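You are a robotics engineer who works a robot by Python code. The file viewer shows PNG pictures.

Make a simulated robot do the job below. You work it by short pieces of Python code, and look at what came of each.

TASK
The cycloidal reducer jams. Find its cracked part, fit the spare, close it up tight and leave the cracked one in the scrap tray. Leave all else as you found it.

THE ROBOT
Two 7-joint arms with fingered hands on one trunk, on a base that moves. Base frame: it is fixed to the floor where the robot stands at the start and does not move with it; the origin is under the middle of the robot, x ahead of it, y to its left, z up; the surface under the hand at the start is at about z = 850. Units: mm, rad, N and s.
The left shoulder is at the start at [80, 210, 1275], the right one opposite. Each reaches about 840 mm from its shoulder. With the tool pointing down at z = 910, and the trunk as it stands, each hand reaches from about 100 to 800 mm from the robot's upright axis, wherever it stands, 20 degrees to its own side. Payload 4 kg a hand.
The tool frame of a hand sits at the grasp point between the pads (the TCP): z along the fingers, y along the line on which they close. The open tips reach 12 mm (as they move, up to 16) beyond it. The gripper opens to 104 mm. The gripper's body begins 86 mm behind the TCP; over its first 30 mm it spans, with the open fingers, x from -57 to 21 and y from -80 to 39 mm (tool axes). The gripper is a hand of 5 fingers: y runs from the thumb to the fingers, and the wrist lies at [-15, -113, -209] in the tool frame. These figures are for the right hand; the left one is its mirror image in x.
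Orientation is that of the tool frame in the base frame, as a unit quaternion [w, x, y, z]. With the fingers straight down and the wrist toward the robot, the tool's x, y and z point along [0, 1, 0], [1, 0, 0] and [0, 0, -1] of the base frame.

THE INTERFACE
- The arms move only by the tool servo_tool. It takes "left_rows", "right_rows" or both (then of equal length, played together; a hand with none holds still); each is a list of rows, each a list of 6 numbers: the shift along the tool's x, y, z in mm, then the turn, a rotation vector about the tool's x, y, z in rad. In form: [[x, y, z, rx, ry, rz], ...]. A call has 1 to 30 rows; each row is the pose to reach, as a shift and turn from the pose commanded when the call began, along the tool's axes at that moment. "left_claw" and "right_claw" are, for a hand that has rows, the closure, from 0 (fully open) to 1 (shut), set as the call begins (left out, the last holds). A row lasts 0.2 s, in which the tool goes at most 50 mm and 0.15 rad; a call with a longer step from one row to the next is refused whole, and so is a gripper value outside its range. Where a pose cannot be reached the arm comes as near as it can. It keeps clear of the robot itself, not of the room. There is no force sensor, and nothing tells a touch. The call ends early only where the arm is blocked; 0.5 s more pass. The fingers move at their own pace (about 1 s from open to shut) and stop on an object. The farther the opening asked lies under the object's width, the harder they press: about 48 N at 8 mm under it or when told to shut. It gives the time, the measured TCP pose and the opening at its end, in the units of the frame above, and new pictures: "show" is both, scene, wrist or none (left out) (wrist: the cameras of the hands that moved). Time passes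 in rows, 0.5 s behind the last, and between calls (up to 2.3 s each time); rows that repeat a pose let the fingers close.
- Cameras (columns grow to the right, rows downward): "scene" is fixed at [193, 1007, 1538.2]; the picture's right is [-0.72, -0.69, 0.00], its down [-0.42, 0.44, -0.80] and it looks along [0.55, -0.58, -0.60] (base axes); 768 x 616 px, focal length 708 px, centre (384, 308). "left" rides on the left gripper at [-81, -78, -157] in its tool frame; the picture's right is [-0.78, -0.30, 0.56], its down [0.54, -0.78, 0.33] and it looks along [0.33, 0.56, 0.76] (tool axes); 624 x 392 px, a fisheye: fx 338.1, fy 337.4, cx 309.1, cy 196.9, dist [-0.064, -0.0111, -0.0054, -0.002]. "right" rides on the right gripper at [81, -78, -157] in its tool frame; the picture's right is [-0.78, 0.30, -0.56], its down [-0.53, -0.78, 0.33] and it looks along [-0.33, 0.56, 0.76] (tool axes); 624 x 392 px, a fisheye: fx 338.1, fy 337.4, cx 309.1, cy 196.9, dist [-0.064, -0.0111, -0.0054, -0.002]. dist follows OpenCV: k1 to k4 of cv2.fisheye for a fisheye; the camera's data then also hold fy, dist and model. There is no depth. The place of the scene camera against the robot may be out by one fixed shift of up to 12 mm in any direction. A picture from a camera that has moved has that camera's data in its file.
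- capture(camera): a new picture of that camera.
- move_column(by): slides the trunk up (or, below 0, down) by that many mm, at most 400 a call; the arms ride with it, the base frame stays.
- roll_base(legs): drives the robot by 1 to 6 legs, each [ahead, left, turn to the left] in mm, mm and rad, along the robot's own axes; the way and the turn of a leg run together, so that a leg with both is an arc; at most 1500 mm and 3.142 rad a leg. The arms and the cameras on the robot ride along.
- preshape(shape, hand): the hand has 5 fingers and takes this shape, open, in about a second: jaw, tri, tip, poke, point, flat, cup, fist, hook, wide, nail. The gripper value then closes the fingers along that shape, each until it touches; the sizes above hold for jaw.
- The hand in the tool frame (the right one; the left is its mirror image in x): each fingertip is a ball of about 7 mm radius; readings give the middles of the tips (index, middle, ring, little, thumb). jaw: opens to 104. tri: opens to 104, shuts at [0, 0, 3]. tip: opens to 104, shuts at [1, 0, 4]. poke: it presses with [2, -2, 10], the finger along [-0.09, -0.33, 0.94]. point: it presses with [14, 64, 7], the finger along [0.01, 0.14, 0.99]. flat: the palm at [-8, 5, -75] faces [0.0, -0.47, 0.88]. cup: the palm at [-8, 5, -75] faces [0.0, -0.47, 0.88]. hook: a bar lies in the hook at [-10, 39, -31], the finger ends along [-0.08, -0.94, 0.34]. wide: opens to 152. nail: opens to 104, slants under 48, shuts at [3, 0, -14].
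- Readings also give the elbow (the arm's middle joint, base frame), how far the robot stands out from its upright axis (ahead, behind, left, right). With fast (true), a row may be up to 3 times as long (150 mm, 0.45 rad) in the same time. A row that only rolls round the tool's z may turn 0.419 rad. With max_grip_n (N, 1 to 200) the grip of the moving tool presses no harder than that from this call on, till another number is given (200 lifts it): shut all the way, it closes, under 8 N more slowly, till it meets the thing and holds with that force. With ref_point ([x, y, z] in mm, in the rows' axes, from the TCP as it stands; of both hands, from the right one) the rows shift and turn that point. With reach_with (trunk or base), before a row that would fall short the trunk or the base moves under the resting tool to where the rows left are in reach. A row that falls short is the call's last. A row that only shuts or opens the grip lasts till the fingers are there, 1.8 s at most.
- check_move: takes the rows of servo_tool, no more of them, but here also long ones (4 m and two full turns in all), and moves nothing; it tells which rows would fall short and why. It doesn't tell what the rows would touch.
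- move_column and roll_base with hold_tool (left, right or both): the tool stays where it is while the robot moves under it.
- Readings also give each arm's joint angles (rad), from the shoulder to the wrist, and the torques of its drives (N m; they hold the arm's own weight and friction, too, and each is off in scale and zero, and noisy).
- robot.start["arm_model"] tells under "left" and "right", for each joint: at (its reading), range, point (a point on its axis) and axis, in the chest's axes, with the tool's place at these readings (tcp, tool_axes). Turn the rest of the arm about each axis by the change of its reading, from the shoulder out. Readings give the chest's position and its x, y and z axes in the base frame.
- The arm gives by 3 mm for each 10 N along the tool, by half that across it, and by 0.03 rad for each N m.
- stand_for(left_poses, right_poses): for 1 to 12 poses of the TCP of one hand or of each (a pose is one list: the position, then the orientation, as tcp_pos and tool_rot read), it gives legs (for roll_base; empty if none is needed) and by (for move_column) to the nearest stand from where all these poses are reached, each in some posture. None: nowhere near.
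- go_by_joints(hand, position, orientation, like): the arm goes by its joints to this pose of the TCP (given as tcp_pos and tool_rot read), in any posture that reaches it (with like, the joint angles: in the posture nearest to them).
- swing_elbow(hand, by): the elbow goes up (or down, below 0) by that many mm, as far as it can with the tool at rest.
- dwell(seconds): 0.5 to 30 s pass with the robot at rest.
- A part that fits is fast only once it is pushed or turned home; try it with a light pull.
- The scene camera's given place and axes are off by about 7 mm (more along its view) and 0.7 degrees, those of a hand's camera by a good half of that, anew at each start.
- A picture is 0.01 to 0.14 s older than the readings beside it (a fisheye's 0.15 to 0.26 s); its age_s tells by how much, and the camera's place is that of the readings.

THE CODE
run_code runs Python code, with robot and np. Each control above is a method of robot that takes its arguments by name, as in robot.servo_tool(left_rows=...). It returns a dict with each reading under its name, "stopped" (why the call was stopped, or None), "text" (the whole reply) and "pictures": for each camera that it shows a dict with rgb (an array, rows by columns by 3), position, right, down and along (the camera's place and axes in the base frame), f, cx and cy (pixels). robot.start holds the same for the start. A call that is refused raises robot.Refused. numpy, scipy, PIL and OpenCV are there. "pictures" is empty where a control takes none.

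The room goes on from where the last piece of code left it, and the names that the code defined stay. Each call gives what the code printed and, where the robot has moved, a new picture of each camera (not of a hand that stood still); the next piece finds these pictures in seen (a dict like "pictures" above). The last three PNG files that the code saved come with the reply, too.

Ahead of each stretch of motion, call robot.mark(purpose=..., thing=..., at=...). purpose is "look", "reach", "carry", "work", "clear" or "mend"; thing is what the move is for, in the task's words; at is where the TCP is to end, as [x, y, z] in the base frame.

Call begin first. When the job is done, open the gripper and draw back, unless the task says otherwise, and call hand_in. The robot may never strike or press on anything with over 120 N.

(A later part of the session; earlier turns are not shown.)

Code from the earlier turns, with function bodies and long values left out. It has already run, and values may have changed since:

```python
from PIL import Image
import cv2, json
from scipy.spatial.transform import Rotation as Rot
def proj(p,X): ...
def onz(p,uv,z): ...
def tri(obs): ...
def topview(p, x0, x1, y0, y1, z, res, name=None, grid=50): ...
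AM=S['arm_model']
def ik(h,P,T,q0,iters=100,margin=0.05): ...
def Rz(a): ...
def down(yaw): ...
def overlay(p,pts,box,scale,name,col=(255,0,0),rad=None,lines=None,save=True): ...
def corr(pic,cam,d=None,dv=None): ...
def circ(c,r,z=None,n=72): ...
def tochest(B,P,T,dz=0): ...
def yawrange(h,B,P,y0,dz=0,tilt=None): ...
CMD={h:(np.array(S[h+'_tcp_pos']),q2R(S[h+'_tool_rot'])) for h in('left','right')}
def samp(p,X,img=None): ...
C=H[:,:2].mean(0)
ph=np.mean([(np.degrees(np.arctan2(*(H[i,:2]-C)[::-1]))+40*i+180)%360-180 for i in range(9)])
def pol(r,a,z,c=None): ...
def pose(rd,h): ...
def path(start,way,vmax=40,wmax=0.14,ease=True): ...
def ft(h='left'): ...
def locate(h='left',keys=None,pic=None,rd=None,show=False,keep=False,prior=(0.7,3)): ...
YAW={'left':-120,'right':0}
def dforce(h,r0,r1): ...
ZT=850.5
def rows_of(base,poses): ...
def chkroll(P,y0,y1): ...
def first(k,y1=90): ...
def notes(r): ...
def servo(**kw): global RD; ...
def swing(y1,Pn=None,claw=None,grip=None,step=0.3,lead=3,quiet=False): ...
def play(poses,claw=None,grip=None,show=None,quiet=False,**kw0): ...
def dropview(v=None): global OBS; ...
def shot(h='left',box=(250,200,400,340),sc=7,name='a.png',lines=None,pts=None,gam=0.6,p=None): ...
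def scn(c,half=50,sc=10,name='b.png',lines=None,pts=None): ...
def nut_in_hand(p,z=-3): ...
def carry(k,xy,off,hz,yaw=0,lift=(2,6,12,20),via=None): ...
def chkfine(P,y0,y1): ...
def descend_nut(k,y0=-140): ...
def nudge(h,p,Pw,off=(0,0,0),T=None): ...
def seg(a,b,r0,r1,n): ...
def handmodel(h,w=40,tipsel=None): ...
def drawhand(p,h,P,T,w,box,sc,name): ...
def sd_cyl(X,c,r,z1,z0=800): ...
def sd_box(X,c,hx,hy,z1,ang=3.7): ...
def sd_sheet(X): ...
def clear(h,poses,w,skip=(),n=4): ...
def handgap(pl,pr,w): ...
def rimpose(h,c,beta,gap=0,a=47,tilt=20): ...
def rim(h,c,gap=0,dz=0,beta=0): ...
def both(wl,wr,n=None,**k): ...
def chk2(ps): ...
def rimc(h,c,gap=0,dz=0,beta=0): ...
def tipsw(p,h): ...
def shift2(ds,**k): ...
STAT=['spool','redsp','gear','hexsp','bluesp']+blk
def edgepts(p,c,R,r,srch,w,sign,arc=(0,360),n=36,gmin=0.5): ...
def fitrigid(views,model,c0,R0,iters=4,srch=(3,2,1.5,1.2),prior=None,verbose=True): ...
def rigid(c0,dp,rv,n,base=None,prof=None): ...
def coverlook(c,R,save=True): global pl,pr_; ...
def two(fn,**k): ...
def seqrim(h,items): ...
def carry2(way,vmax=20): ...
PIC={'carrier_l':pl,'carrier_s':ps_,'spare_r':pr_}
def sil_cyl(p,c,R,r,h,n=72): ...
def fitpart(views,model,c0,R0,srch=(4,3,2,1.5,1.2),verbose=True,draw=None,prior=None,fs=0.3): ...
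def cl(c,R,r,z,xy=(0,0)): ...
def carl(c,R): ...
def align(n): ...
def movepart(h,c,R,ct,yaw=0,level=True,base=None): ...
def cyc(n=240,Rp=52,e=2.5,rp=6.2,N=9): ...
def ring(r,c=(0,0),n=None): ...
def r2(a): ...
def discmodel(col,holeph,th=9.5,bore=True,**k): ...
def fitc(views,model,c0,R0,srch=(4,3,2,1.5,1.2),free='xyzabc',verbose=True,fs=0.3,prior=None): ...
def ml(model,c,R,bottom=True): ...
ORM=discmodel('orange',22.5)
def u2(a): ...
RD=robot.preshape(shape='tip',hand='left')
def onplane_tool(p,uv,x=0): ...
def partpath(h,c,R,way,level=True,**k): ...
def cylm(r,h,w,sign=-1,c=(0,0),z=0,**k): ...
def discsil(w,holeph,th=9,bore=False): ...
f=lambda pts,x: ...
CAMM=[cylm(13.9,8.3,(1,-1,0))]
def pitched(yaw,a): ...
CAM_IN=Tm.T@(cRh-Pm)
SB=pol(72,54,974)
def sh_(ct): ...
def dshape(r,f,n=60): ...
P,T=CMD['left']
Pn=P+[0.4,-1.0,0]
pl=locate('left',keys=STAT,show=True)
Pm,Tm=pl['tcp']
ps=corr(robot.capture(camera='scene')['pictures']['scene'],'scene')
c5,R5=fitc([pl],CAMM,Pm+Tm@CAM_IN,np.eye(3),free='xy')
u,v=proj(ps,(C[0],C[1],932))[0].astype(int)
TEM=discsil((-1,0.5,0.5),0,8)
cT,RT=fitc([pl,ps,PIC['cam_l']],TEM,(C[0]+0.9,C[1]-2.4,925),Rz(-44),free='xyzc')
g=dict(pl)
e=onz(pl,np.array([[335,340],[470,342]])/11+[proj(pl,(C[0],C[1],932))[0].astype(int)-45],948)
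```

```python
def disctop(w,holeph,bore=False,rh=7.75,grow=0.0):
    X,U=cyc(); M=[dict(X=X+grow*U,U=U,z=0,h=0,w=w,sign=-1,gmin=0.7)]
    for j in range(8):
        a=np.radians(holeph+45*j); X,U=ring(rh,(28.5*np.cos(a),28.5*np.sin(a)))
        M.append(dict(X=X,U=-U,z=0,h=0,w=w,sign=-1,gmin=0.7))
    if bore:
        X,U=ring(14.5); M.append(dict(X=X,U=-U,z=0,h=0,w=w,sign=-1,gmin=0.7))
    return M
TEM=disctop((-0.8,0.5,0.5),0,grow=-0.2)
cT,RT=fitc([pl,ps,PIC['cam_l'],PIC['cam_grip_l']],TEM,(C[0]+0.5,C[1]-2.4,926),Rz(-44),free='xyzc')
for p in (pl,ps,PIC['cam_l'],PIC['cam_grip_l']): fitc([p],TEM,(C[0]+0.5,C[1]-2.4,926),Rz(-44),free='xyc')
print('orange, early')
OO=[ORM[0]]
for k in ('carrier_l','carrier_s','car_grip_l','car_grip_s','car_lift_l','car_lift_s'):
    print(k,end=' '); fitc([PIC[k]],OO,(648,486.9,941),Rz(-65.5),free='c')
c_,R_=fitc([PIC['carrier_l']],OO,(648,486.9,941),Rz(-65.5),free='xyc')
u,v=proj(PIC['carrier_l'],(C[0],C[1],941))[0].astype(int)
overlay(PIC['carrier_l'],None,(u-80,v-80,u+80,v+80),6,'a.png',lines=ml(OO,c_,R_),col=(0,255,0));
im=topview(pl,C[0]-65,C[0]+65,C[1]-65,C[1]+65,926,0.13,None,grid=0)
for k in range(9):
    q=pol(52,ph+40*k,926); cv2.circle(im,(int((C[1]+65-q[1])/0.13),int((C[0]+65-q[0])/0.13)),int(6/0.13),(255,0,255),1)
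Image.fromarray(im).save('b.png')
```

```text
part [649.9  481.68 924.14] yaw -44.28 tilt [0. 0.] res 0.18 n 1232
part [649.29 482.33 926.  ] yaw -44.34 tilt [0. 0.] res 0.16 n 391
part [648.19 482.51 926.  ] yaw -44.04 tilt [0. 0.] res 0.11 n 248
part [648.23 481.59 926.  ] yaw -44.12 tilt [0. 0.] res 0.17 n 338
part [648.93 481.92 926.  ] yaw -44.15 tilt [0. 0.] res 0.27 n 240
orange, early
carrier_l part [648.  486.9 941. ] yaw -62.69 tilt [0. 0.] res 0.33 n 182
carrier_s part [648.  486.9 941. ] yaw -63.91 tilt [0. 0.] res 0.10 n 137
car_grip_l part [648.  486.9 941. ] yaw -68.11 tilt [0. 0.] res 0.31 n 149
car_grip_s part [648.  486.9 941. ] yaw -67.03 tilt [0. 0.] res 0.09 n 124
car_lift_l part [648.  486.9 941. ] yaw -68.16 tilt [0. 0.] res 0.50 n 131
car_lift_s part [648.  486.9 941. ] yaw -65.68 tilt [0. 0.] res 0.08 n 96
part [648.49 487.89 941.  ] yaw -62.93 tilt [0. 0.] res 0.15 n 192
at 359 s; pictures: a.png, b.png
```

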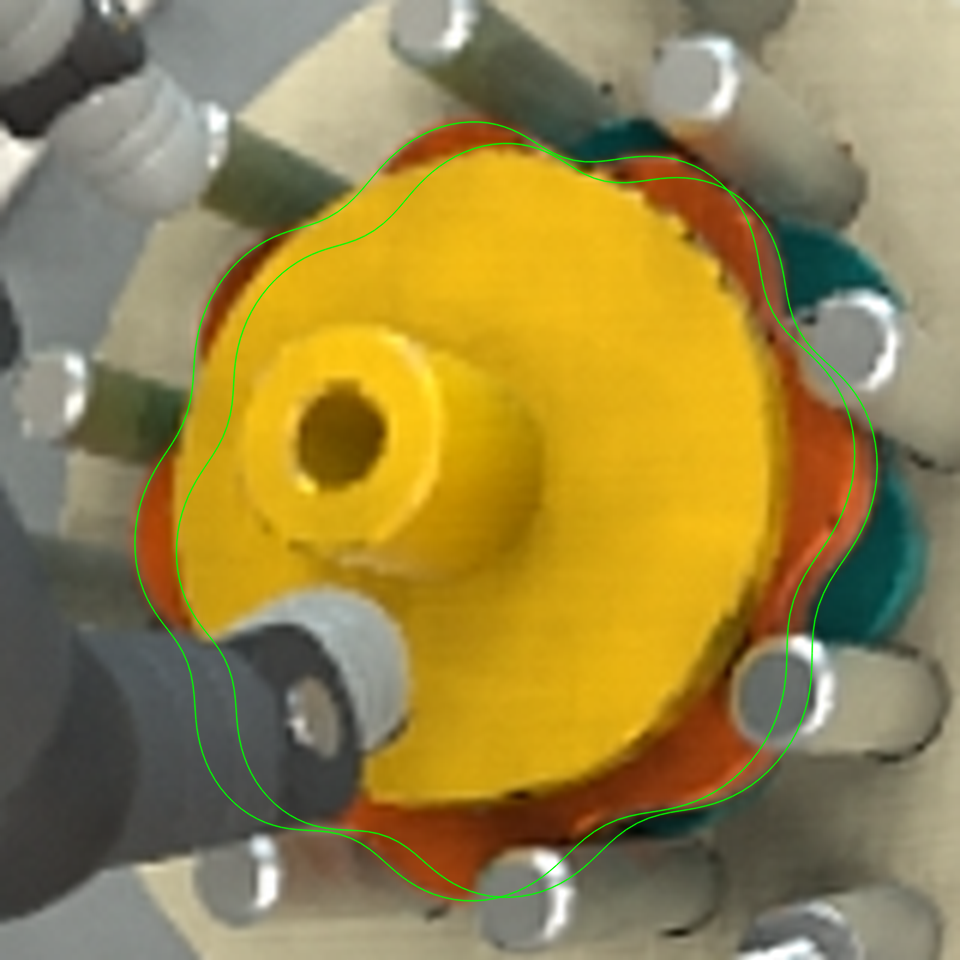

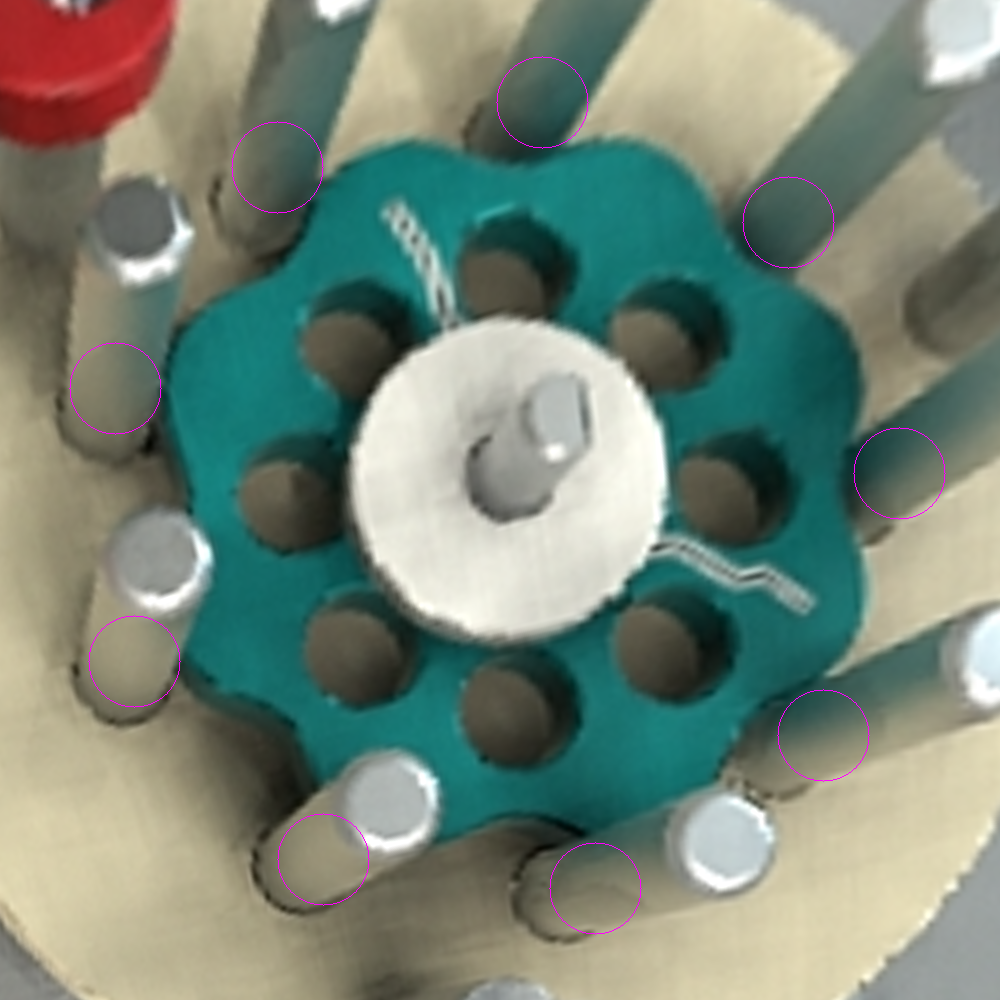

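```python
ZTOP=926.0
for k,p in (('a',PIC['cam_air_l']),):
    u,v=proj(p,(1038,300,865))[0].astype(int); print(u,v); overlay(p,None,(u-50,v-45,u+50,v+45),10,'a.png')
u2_,v2_=proj(ps,(1038,300,865))[0].astype(int); pS=PIC['cam_s']; print(u2_,v2_); overlay(pS,None,(u2_-55,v2_-45,u2_+55,v2_+45),9,'s.png')
print(RD['stands out'],RD['robot x, y, heading'],RD['chest position'])
```

```text
247 84
329 232
[632.0, 270.0, 557.0, 519.0] [258.1, 170.9, 0.006] [262.8, 169.5, 1377.9]
at 359 s; pictures: a.png, s.png
```

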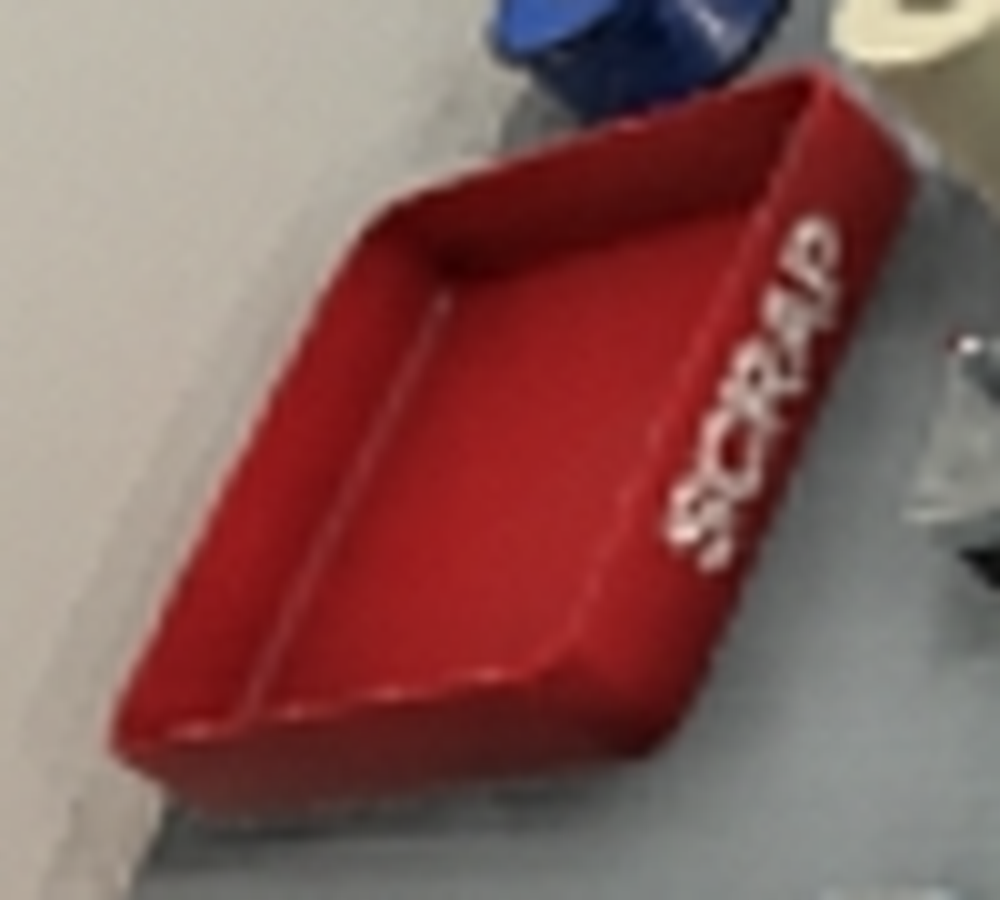

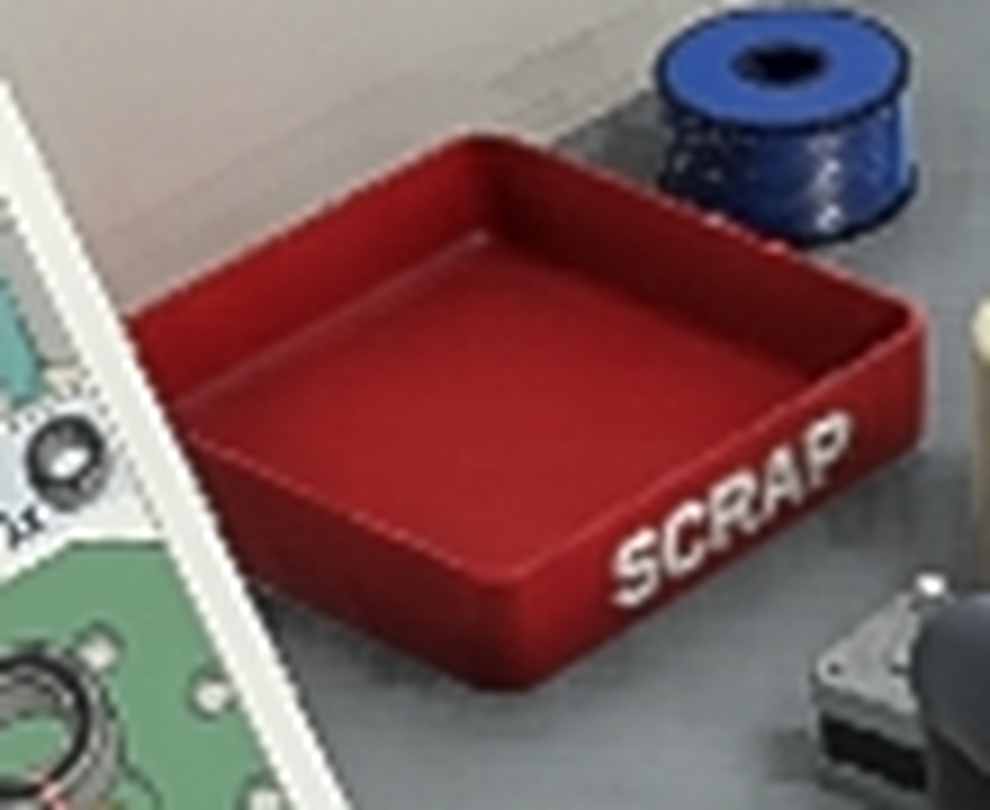

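```python
pa=PIC['cam_air_l']; A_=lambda q:np.array(q)/10+[247-50,84-45]; S_=lambda q:np.array(q)/9+[329-55,232-45]
for nm,qa,qs in (('near top',(560,672),(495,595)),('right top',(815,58),(932,300)),('far top',(375,205),(480,122)),('near bottom',(665,755),(503,705)),('right bottom',(922,185),(932,450))):
    print(nm,tri([(pa,A_(qa)),(pS,S_(qs))]))
print(onz(pa,[A_(q) for q in [(560,672),(815,58),(375,205),(100,760)]],882)); print(onz(pS,[S_(q) for q in [(495,595),(932,300),(480,122)]],882)); print(onz(pS,[S_(q) for q in [(503,705),(932,450)]],ZT))
a=topview(pS,930,1130,200,400,882,0.22,'a.png',grid=20)
```

```text
near top (array([975.58, 357.55, 875.33]), [array([0.2, 0.3]), array([ 0. , -0.3])])
right top (array([977.57, 237.32, 885.61]), [array([-0.1, -0.4]), array([-0.2,  0.3])])
far top (array([1115.06,  234.6 ,  874.77]), [array([0. , 0.2]), array([ 0.1, -0.2])])
near bottom (array([976.07, 357.33, 850.02]), [array([0.3, 0.3]), array([-0. , -0.4])])
right bottom (array([963.63, 251.82, 863.51]), [array([-0. , -0.1]), array([-0. ,  0.1])])
[[ 966.29  361.86  882.  ]
 [ 982.52  233.97  882.  ]
 [1100.94  242.56  882.  ]
 [1091.56  370.5   882.  ]]
[[ 966.95  364.84  882.  ]
 [ 982.53  231.94  882.  ]
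 [1104.49  243.8   882.  ]]
[[974.58 358.57 850.5 ]
 [978.78 236.79 850.5 ]]
at 359 s; pictures: a.png
```

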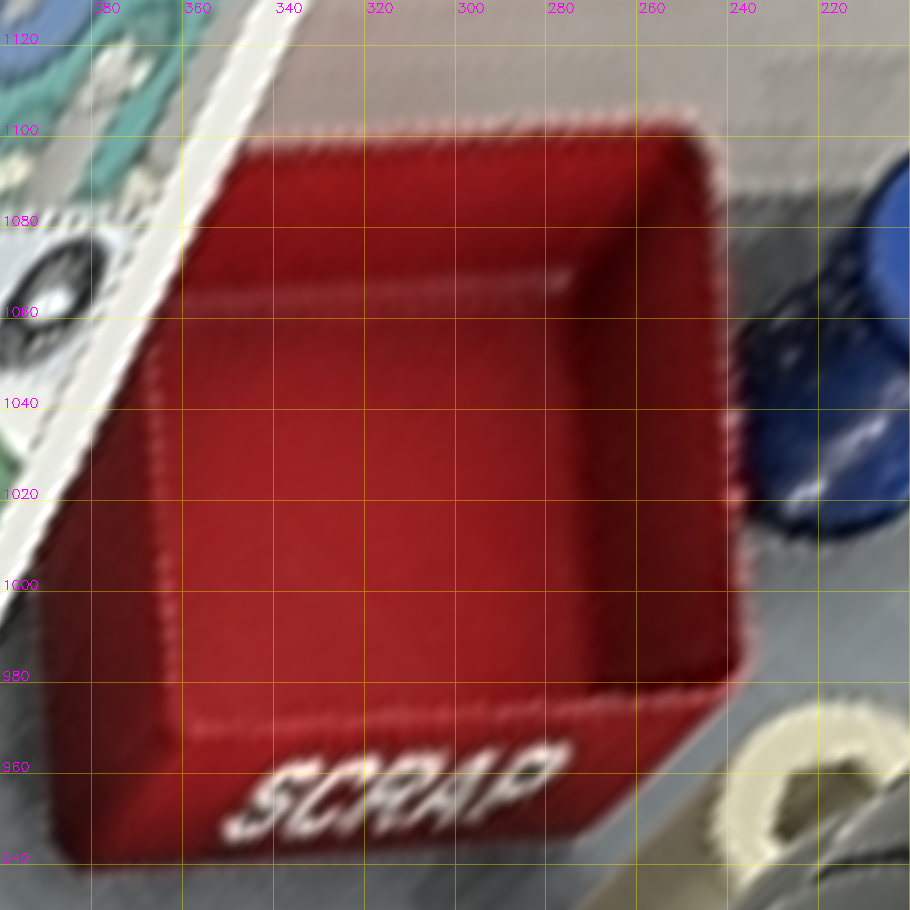

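```python
TRAY=np.array([1041.,298.,853.])
def reach(h,B,P,yaw,dz,q0=None):
    q,ok=ik(h,*tochest(B,P,down(yaw),dz),q0 if q0 is not None else RD[h+'_joint angles'],200); return ok,q
for dz in (100,0,-100):
  for dx in (0,50,80,110,140):
    B=(258+dx,171,0)
    o=[reach('left',B,(1038,298,862),y,dz) for y in (-41.5,3,48)]
    print(dz,dx,[(a,round(q[3],2)) for a,q in o],'L@red',yawrange('left',B,(C[0],C[1],928),-40,dz),'R@red',yawrange('right',B,(C[0],C[1],928),60,dz),'R@spare',yawrange('right',B,(841,-176,862),20,dz))
print(AM['left']['range'])
```

```text
100 0 [(False, np.float64(0.08)), (False, np.float64(0.08)), (False, np.float64(0.08))] L@red [-190, 80] R@red [0, 100] R@spare [-100, 50]
100 50 [(False, np.float64(0.08)), (False, np.float64(0.08)), (False, np.float64(0.08))] L@red [-210, 110] R@red [-10, 120] R@spare [-120, 80]
100 80 [(False, np.float64(0.08)), (True, np.float64(0.16)), (False, np.float64(0.08))] L@red [-220, 120] R@red [-10, 130] R@spare [-140, 90]
100 110 [(True, np.float64(0.09)), (True, np.float64(0.52)), (False, np.float64(0.08))] L@red [-60, 140] R@red [-10, 140] R@spare [-170, 110]
100 140 [(True, np.float64(0.49)), (True, np.float64(0.74)), (True, np.float64(0.35))] L@red [-190, 150] R@red [-10, 140] R@spare [-190, 270]
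0 0 [(False, np.float64(0.08)), (False, np.float64(0.08)), (False, np.float64(0.08))] L@red [-200, 60] R@red [-10, 120] R@spare [-120, 80]
0 50 [(False, np.float64(0.08)), (True, np.float64(0.42)), (False, np.float64(0.08))] L@red [-210, 90] R@red [-20, 130] R@spare [-160, 110]
0 80 [(True, np.float64(0.38)), (True, np.float64(0.7)), (True, np.float64(0.22))] L@red [-40, 100] R@red [-30, 140] R@spare [-170, 270]
0 110 [(True, np.float64(0.67)), (True, np.float64(0.9)), (True, np.float64(0.57))] L@red [-150, 120] R@red [-30, 150] R@spare [-150, 270]
0 140 [(True, np.float64(0.88)), (True, np.float64(1.07)), (True, np.float64(0.79))] L@red [-150, 130] R@red [-30, 160] R@spare [-140, 270]
-100 0 [(False, np.float64(0.08)), (False, np.float64(0.08)), (False, np.float64(0.08))] L@red [-200, 110] R@red [-20, 130] R@spare [-140, 90]
-100 50 [(True, np.float64(0.35)), (True, np.float64(0.69)), (True, np.float64(0.19))] L@red [-210, 100] R@red [-30, 140] R@spare [-170, 140]
-100 80 [(True, np.float64(0.66)), (True, np.float64(0.91)), (True, np.float64(0.56))] L@red [-220, 20] R@red [-30, 150] R@spare [-160, 170]
-100 110 [(True, np.float64(0.88)), (True, np.float64(1.09)), (True, np.float64(0.8))] L@red None R@red [-40, 160] R@spare [-140, 180]
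-100 140 [(True, np.float64(1.07)), (True, np.float64(1.25)), (True, np.float64(0.99))] L@red None R@red [-40, 170] R@spare [-130, 180]
[[-1.8675, 1.8675], [-1.15192, 2.16421], [-2.56563, 2.56563], [0.03491, 2.56563], [-2.86234, 2.86234], [-2.00713, 2.00713], [-3.00197, 3.00197]]
at 359 s; pictures: none, as the robot has not moved
```

```python
pS=PIC['cam_s']
print('trestle foot',onz(pS,[(672,408),(662,405),(680,410)],0))
print('table edge',onz(pS,[(340,610),(560,375),(735,172)],ZT))
p=PIC['cam_l']; Image.fromarray(p['rgb']).crop((440,60,624,392)).resize((552,996),Image.LANCZOS).save('a.png')
p2=PIC['or_park_l']; Image.fromarray(p2['rgb']).crop((400,0,624,392)).resize((560,980),Image.LANCZOS).save('b.png')
for z in (200,250,300): print(z,onz(pS,[(595,540),(690,531),(548,600),(765,572)],z).round(0).tolist())
print(robot.start['text'][:1500])
pr=robot.capture(camera='right')['pictures']['right']; Image.fromarray(pr['rgb']).resize((1248,784),Image.LANCZOS).save('c.png')
```

```text
trestle foot [[ 634.47 -636.1     0.  ]
 [ 661.89 -627.5     0.  ]
 [ 613.48 -644.46    0.  ]]
table edge [[ 500.95  776.98  850.5 ]
 [ 532.04  324.96  850.5 ]
 [ 609.45 -448.43  850.5 ]]
200 [[514.0, 62.0, 200.0], [376.0, -99.0, 200.0], [509.0, 248.0, 200.0], [220.0, -111.0, 200.0]]
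250 [[501.0, 98.0, 250.0], [369.0, -58.0, 250.0], [497.0, 277.0, 250.0], [219.0, -69.0, 250.0]]
300 [[489.0, 133.0, 300.0], [362.0, -16.0, 300.0], [485.0, 306.0, 300.0], [218.0, -27.0, 300.0]]
t: 0.0
left_tcp_pos: [393.8, 442.8, 1122.9]
left_tool_rot: [0.001, 0.707, 0.707, -0.001]
left_width: 103.7
left_shape: jaw
left_fingertips: [[-6.4, 57.3, 2.8], [10.8, 60.0, 4.3], [27.8, 59.3, 0.1], [42.4, 57.1, -19.8], [0.4, -58.5, 1.8]]
left_joint angles: [1.484, 0.998, -0.742, 1.883, 1.114, -1.782, -0.068]
left_joint torques: [-0.19, 15.37, 2.43, 2.23, 0.18, 0.84, 0.03]
left_elbow: [89.5, 453.5, 1098.9]
right_tcp_pos: [582.7, 45.9, 1097.5]
right_tool_rot: [0.0, 0.708, 0.706, 0.0]
right_width: 103.5
right_shape: jaw
right_fingertips: [[5.6, 58.7, 2.3], [-11.2, 58.3, 3.8], [-28.1, 58.8, -0.3], [-43.1, 56.6, -19.7], [0.1, -57.9, 2.1]]
right_joint angles: [0.068, 1.854, -1.833, 1.29, 1.283, -1.192, 1.335]
right_joint torques: [0.4, 13.28, 4.07, -2.12, -0.75, 0.07, 0.01]
right_elbow: [366.9, -250.9, 1366.1]
trunk travel left (down, up): [-650.0, 190.0]
robot x, y, heading: [-0.3, -1.7, 0.005]
stands out: [659.0, 270.0, 526.0, 315.0]
chest position: [3.4, 2.2, 1274.8]
chest axes: [[1.0, 0.0, -0.0025], [0.0, 1.0, -0.0014], [0.0025, 0.0014, 1.0]]
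at 359 s; pictures: a.png, b.png, c.png
```

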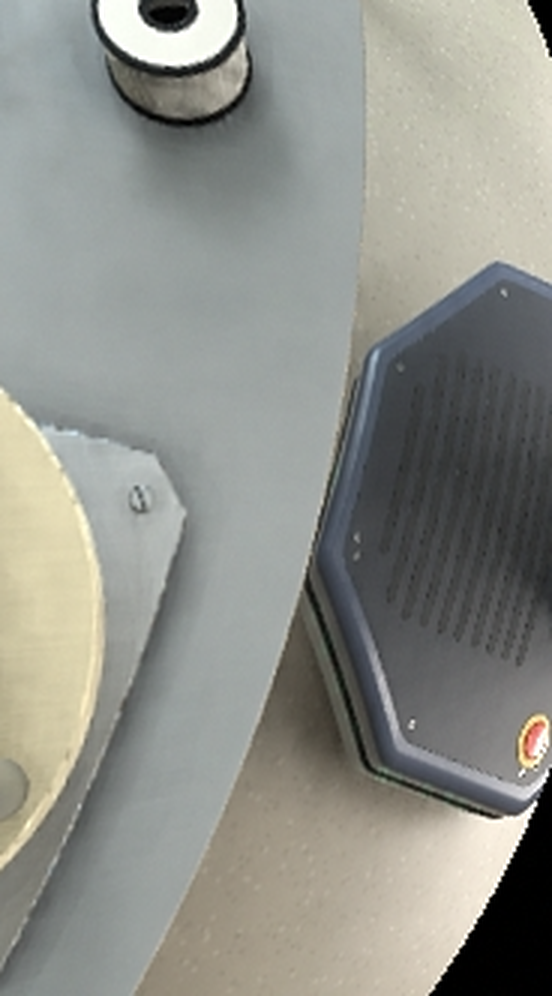

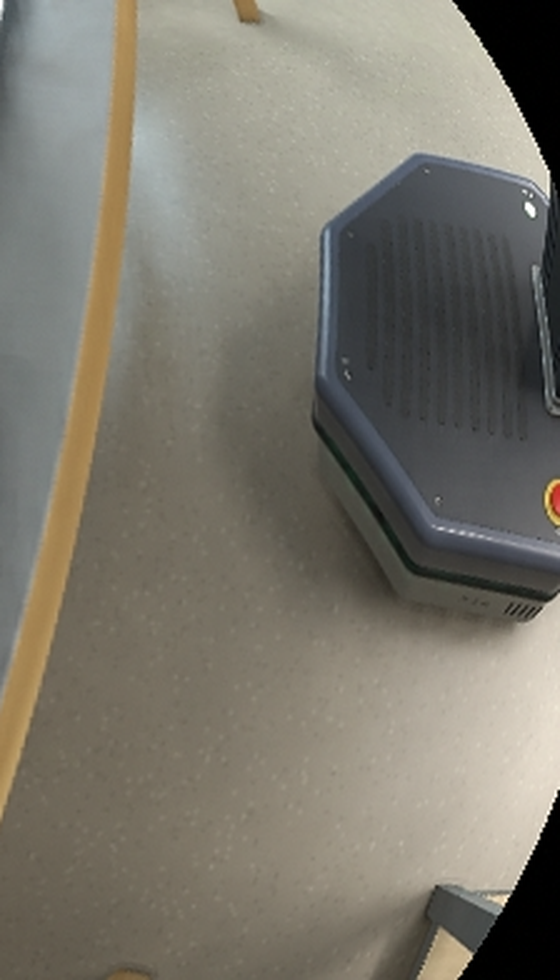

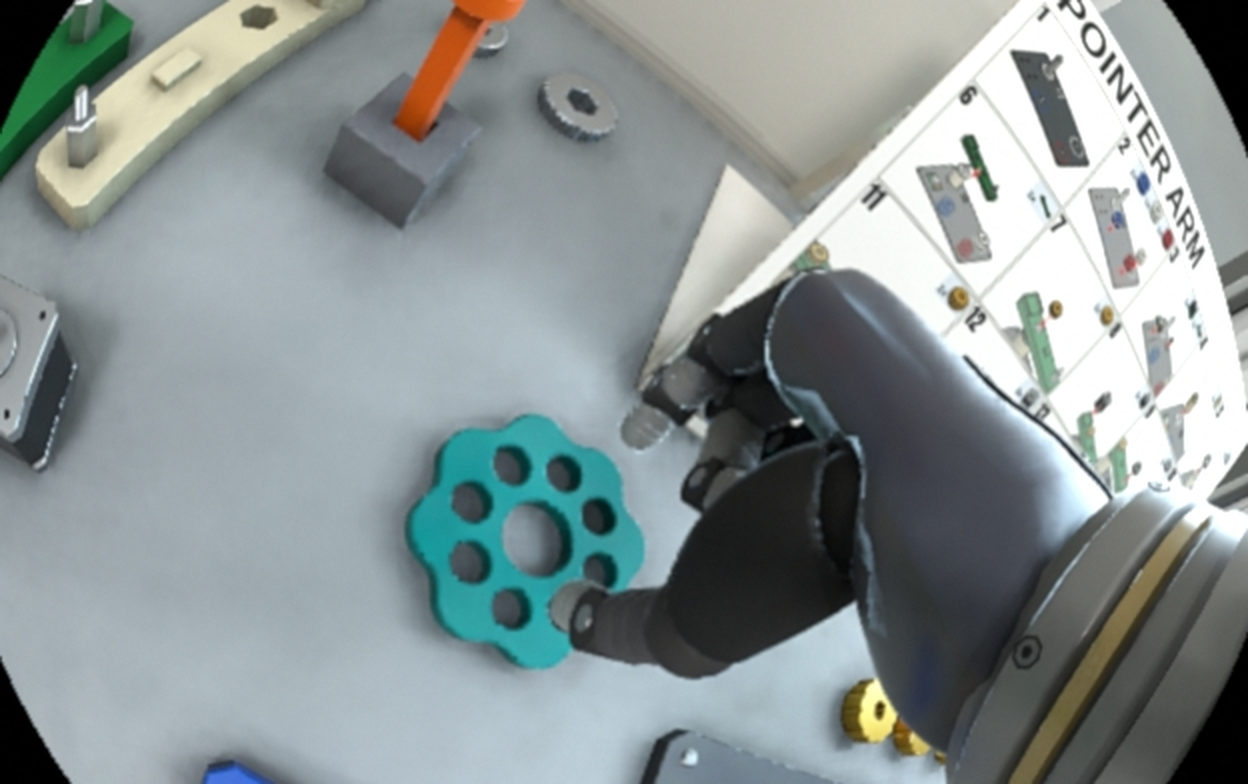

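```python
CAM_PARK=(CMD['left'][0].copy(),CMD['left'][1].copy(),c5.copy())
P,T=CMD['left']
robot.mark(purpose='clear',thing='red cam',at=list(P+[0,0,36]))
play({'left':[(P-[0,0,0.8],T),(P-[0,0,0.85],T),(P-[0,0,0.8],T),(P+[0,0,8],T),(P+[0,0,30],T)]},claw=0.64,grip=8,quiet=True)
# grip for the cracked disc: index on the lobe in the gap at -106, thumb in the valley in the gap at 94
cT=np.array([648.4,482.0,926.0])
Ic=cT+51.3*u2(-107.5); Tc_=cT+48.6*u2(92.0)
dT=(Ic-Tc_)/np.linalg.norm(Ic-Tc_); yT=np.degrees(np.arctan2(dT[1],dT[0])); midT=(Ic+Tc_)/2
print('yaw',yT,'mid',midT,'chord',np.linalg.norm(Ic-Tc_),[np.degrees(np.arctan2(*(q-np.r_[C[:2],0])[1::-1])) for q in (Ic,Tc_)])
robot.mark(purpose='reach',thing='cracked teal disc',at=list(midT+[0,0,2]))
way=[(P+[-8,-10,42],Rz(-8)@T),(np.r_[midT[:2],1003],down(yT))]
poses=path(CMD['left'],way,vmax=30,wmax=0.14)
play({'left':poses},claw=0.07); YAW['left']=yT
before={h:pose(RD,h) for h in('left','right')}
RD=robot.roll_base(legs=[[135,0,0]],hold_tool='both')
print(RD['text'])
for h in('left','right'): print(h,pose(RD,h)[0]-before[h][0],Rot.from_matrix(pose(RD,h)[1]@before[h][1].T).as_rotvec())
```

```text
yaw -98.01608499369682 mid [639.84 481.82 926.  ] chord 98.458112035131 [np.float64(-106.5346835905935), np.float64(91.87885553243792)]
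t362.9 left tcp[ 639.4  481.1 1003.8] yaw-98.1 err[-0.44 -0.72  0.8 ] rot(mrad)[-4.  0. -2.] w90.8 elbow[ 449.  662. 1406.] stopped:None
t: 366.5
left_tcp_pos: [637.6, 482.0, 1004.3]
left_tool_rot: [0.002, 0.998, -0.068, 0.0]
left_width: 90.8
left_shape: tip
left_fingertips: [[0.2, 55.3, 2.5], [8.6, -2.8, -46.8], [24.9, -7.4, -55.7], [35.1, -7.8, -62.4], [0.2, -56.6, 1.5]]
left_joint angles: [1.48, 1.716, -2.421, 1.834, -0.719, 0.829, 1.063]
left_joint torques: [-0.52, 14.67, 2.22, 1.36, 0.82, 0.51, 0.1]
left_elbow: [484.6, 674.8, 1438.0]
right_tcp_pos: [840.7, -173.9, 917.3]
right_tool_rot: [0.0, 0.668, 0.744, -0.001]
right_width: 46.2
right_shape: tip
right_fingertips: [[0.5, 30.2, 3.7], [-8.4, -4.2, -47.4], [-24.7, -8.4, -54.7], [-35.8, -8.2, -61.5], [0.9, -30.8, 3.4]]
right_joint angles: [1.426, 1.199, -2.201, 1.585, 0.625, -0.419, 0.707]
right_joint torques: [0.42, 9.28, 3.85, 2.46, -0.06, 0.52, 0.02]
right_elbow: [503.0, -325.5, 1286.6]
trunk travel left (down, up): [-756.0, 84.0]
robot x, y, heading: [392.0, 168.7, 0.008]
stands out: [496.0, 270.0, 565.0, 559.0]
chest position: [395.9, 169.4, 1381.5]
chest axes: [[1.0, 0.0063, -0.0013], [-0.0063, 1.0, 0.0], [0.0013, 0.0, 1.0]]
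left [-1.8  0.9  0.5] [0.   0.   0.01]
right [-0.5  1.3  1.7] [ 0.   -0.    0.01]
at 367 s; pictures: scene, left
```

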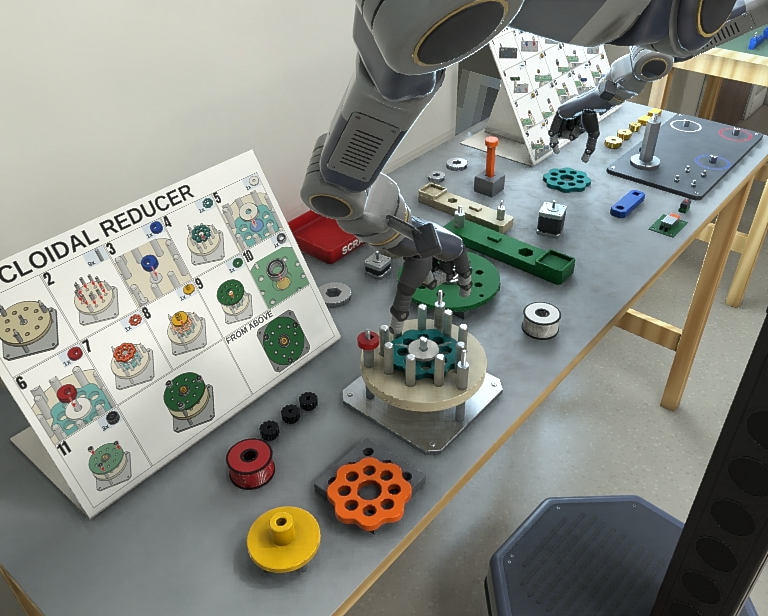

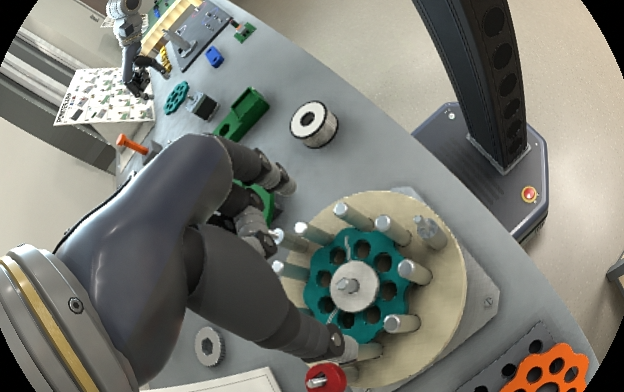

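```python
for h in('left','right'):
    Pn,Tn=pose(RD,h); CMD[h]=(CMD[h][0]+Pn-before[h][0],Tn@before[h][1].T@CMD[h][1])
pl=locate('left',keys=STAT,show=True); Pm,Tm=pl['tcp']; ps=corr(robot.capture(camera='scene')['pictures']['scene'],'scene')
cTh,RTh=fitc([pl],TEM,cT,Rz(-44),free='xyc')
csp,_=fitc([pl],[cylm(19.8,0,(0.6,0.2,0.2),gmin=1.5)],(C[0],C[1],932),np.eye(3),free='xy',srch=(2.5,1.5,1))
g=dict(pl); g['rgb']=(255*(pl['rgb']/255.)**0.8).astype(np.uint8)
overlay(g,None,(260,180,470,392),4.8,'a.png',lines=ml(TEM,cTh,RTh)+[circ(pol(52,ph+40*k,960.7),6) for k in range(9)],col=(255,0,255))
g=dict(ps); g['rgb']=(255*(ps['rgb']/255.)**0.55).astype(np.uint8); t=np.array(RD['left_fingertips'])
overlay(g,list(Pm+t@Tm.T),(380,230,490,340),9,'s.png',rad=7,col=(255,0,0));
```

```text
loc 4 feat, res 0.08 dv [-0.5 -1.2  0.1  2.3 -3.7 -0.8] tcp [ 637.3   483.28 1004.17] yaw -97.8 z [-0. -0. -1.]
part [649.07 482.09 926.  ] yaw -44.31 tilt [0. 0.] res 0.21 n 355
part [648.23 485.02 932.  ] yaw 0.00 tilt [0. 0.] res 0.13 n 62
at 369 s; pictures: a.png, s.png
```

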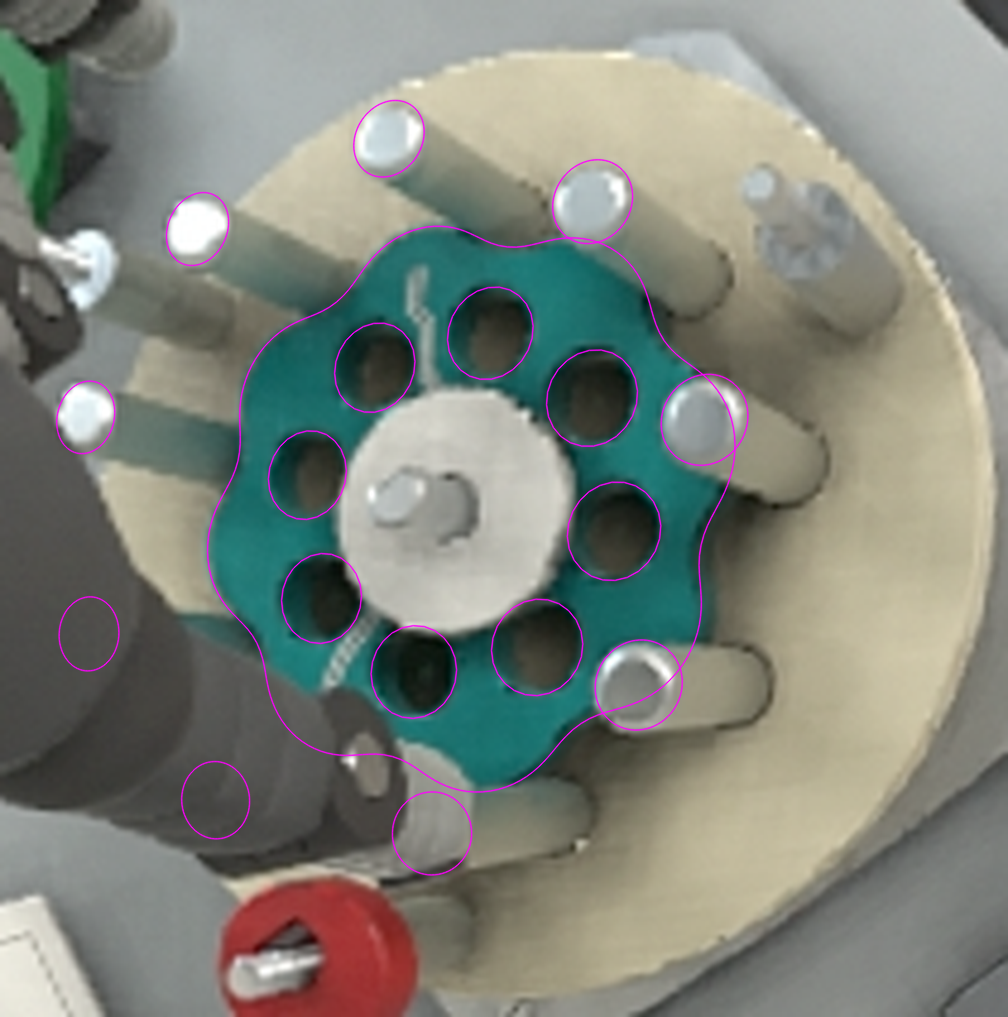

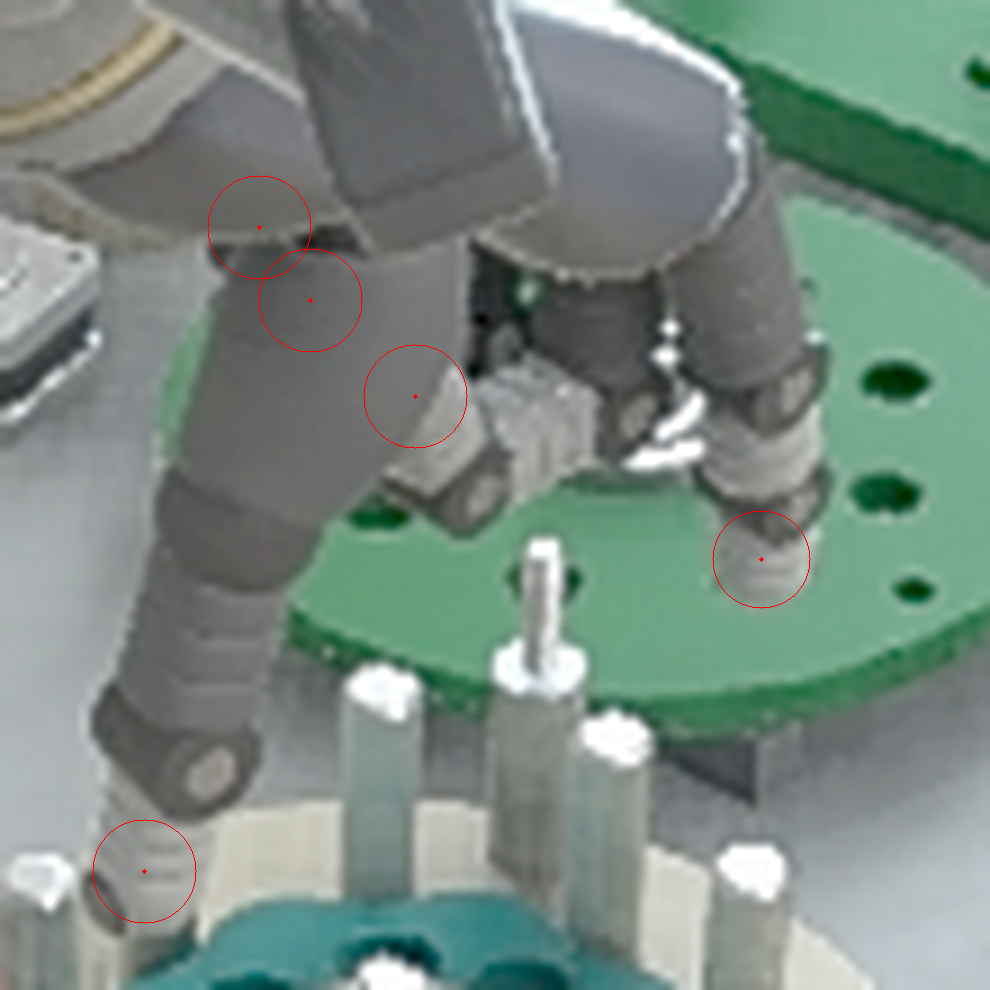

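```python
Ic=cT+51.3*u2(-107.3); Tc_=cT+48.6*u2(93.0)
dT=(Ic-Tc_)/np.linalg.norm(Ic-Tc_); yT=np.degrees(np.arctan2(dT[1],dT[0])); midT=(Ic+Tc_)/2
print(yT,midT)
tg=nudge('left',pl,np.r_[midT[:2],941.5],off=(0.2,-0.3,0),T=down(yT))
poses=path(CMD['left'],[(np.r_[tg[0][:2],985],tg[1]),tg],vmax=16)
play({'left':poses+[tg]})
ft('left')
pl=locate('left',keys=STAT,show=True); Pm,Tm=pl['tcp']; ps=corr(robot.capture(camera='scene')['pictures']['scene'],'scene')
cTh,RTh=fitc([pl],TEM,cT,Rz(-44),free='xyc')
t=np.array(RD['left_fingertips']); W=Pm+t[[0,4]]@Tm.T
for q in W: print(q.round(1),'R %.1f ang %.1f'%(np.hypot(*(q[:2]-C[:2])),np.degrees(np.arctan2(*(q[:2]-C[:2])[::-1]))))
g=dict(pl); g['rgb']=(255*(pl['rgb']/255.)**0.8).astype(np.uint8)
overlay(g,None,(210,120,460,380),4,'a.png',lines=[circ(pol(52,ph+40*k,960.7),6) for k in range(9)],col=(255,0,255))
g=dict(ps); g['rgb']=(255*(ps['rgb']/255.)**0.65).astype(np.uint8)
overlay(g,None,(360,280,490,400),8,'s.png');
```

```text
-97.42722830335623 [639.5  481.78 926.  ]
t372.7 left tcp[640.  479.4 941.4] yaw-97.2 err[-0.   -1.55  0.57] rot(mrad)[1. 1. 2.] w90.8 elbow[ 484.  680. 1370.] stopped:None
[[0.2, 55.3, 2.5], [8.6, -2.8, -46.8], [24.9, -7.4, -55.7], [35.1, -7.8, -62.4], [0.2, -56.6, 1.5]] q [1.492, 1.489, -2.438, 1.703, -0.908, 0.808, 1.112] tau [-0.47, 14.87, 2.11, 2.63, 0.68, 0.33, 0.1]
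loc 2 feat, res 0.07 dv [-1.4 -0.2 -0.2  0.1 -1.1  0.1] tcp [638.6  479.77 941.58] yaw -97.2 z [ 0.  0. -1.]
part [649.28 481.92 926.  ] yaw -44.28 tilt [0. 0.] res 0.29 n 204
[631.8 424.9 939. ] R 61.7 ang -105.4
[645.9 535.9 940.2] R 51.5 ang 92.6
at 373 s; pictures: scene, left, a.png, s.png
```

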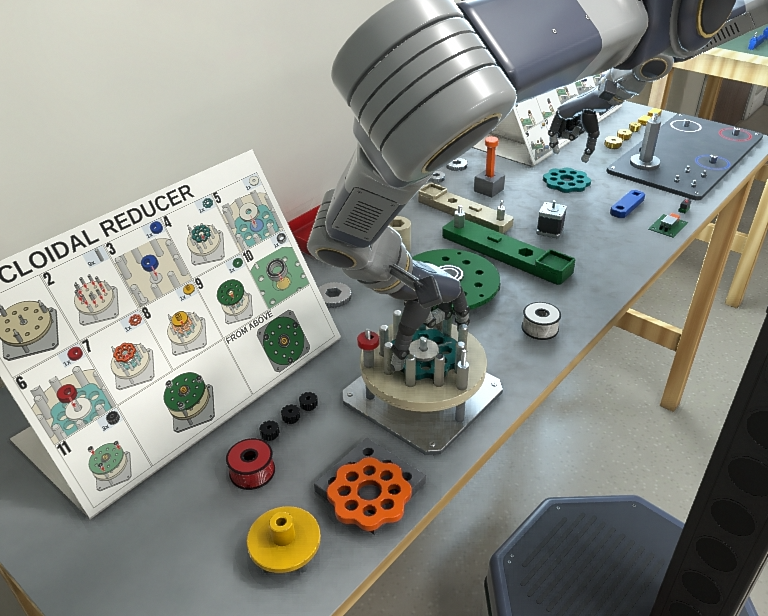

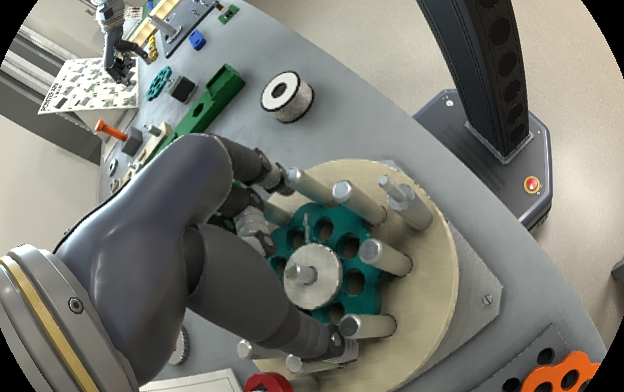

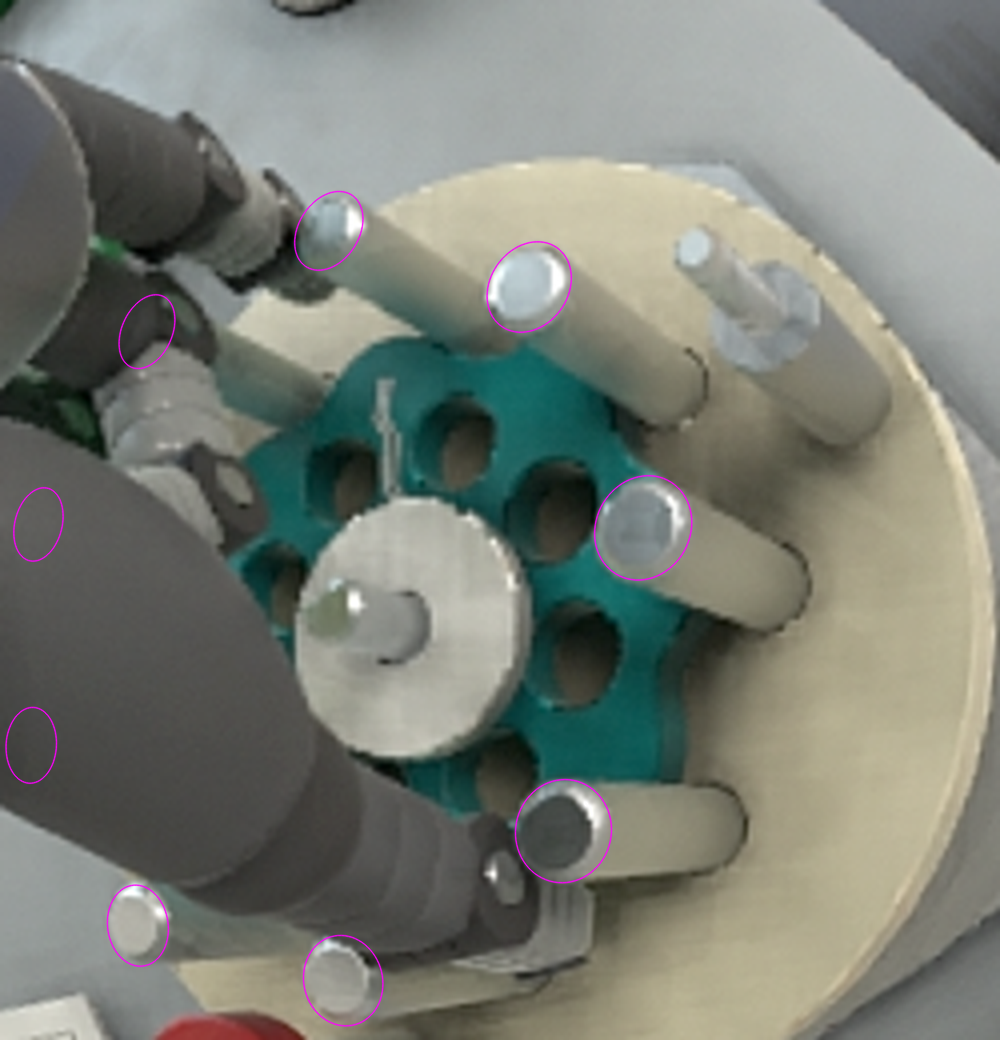

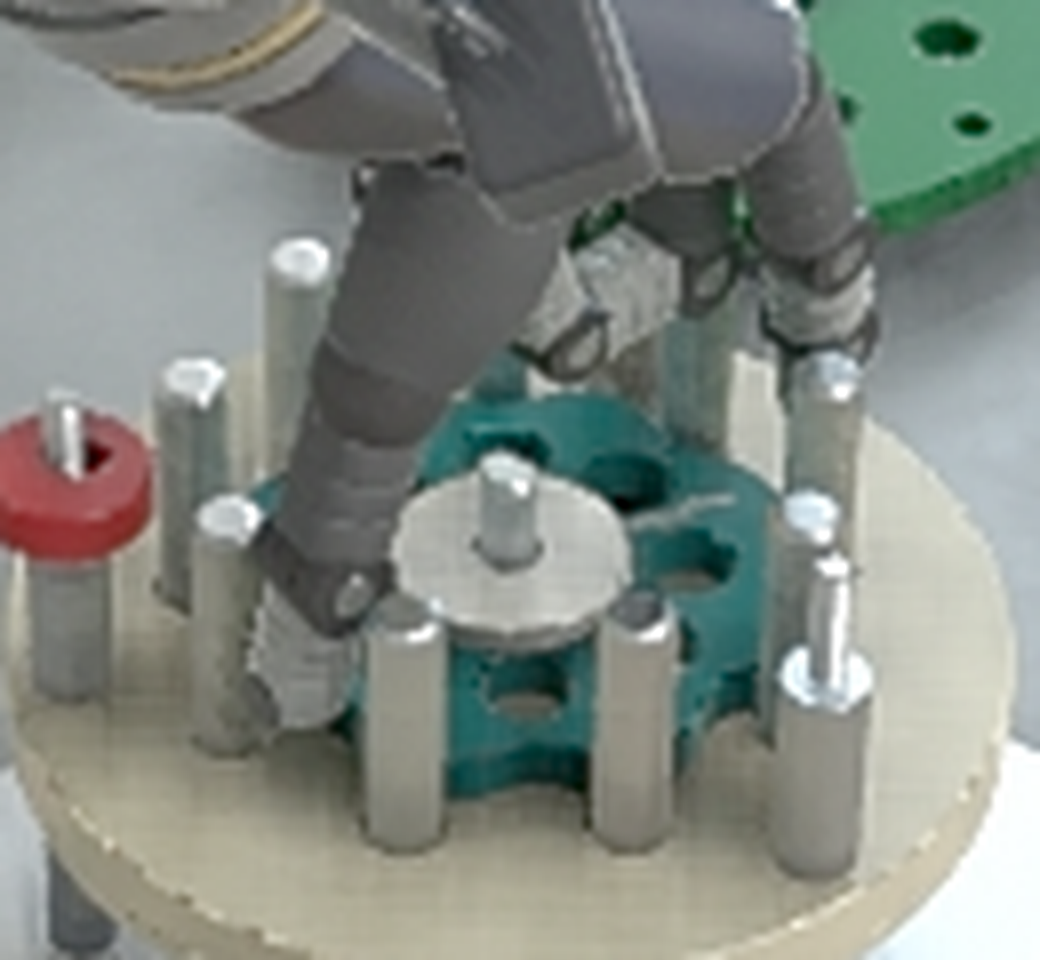

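```python
r0=dict(RD); P,T=CMD['left']; Pn=P+[-0.3,1.3,-13.6]
play({'left':[(P+[-0.3,1.3,-5],T),(P+[-0.3,1.3,-10.5],T),(Pn,T)]})
print(dforce('left',r0,RD))
play({'left':[(Pn,T)]*5},claw=1.0,grip=7)
print(dforce('left',r0,RD)); ft('left')
pl=locate('left',keys=STAT,show=True); Pm,Tm=pl['tcp']; ps=corr(robot.capture(camera='scene')['pictures']['scene'],'scene')
cTh,RTh=fitc([pl,ps],TEM,cT,Rz(-44),free='xyc')
t=np.array(RD['left_fingertips']); W=Pm+t[[0,4]]@Tm.T
for q in W: print(q.round(1),'R %.1f ang %.1f'%(np.hypot(*(q[:2]-C[:2])),np.degrees(np.arctan2(*(q[:2]-C[:2])[::-1]))),'from disc %.1f'%np.hypot(*(q[:2]-cTh[:2])))
g=dict(pl); g['rgb']=(255*(pl['rgb']/255.)**0.7).astype(np.uint8)
overlay(g,None,(210,120,460,380),4,'a.png')
g=dict(ps); g['rgb']=(255*(ps['rgb']/255.)**0.65).astype(np.uint8)
overlay(g,None,(360,280,490,400),8,'s.png');
```

```text
t376.5 left tcp[638.4 479.7 929.1] yaw-97.2 err[-1.3  -2.55  1.87] rot(mrad)[1. 1. 2.] w90.8 elbow[ 486.  682. 1359.] stopped:None
[-0.15 -0.28 -1.38]
t378.3 left tcp[638.2 479.3 928.9] yaw-97.2 err[-1.5  -2.95  1.67] rot(mrad)[1. 1. 2.] w86.4 elbow[ 484.  679. 1362.] stopped:None
[0.52 1.34 0.95]
[[0.3, 46.4, 4.4], [9.5, -3.2, -55.8], [24.8, -5.8, -64.2], [35.7, -7.1, -69.1], [-0.1, -47.8, 3.9]] q [1.485, 1.452, -2.454, 1.665, -0.915, 0.801, 1.091] tau [-0.09, 15.57, 2.4, 2.04, 0.61, 0.2, 0.03]
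loc 2 feat, res 0.08 dv [-0.3 -0.8  0.3  2.9 -0.5  1.2] tcp [637.97 480.15 928.63] yaw -97.3 z [ 0.    0.01 -1.  ]
part [649.5 480.9 926. ] yaw -42.06 tilt [0. 0.] res 0.22 n 198
[632.4 434.1 924. ] R 52.7 ang -107.5 from disc 49.8
[643.9 527.6 925. ] R 43.4 ang 95.7 from disc 47.0
at 378 s; pictures: scene, left, a.png, s.png
```

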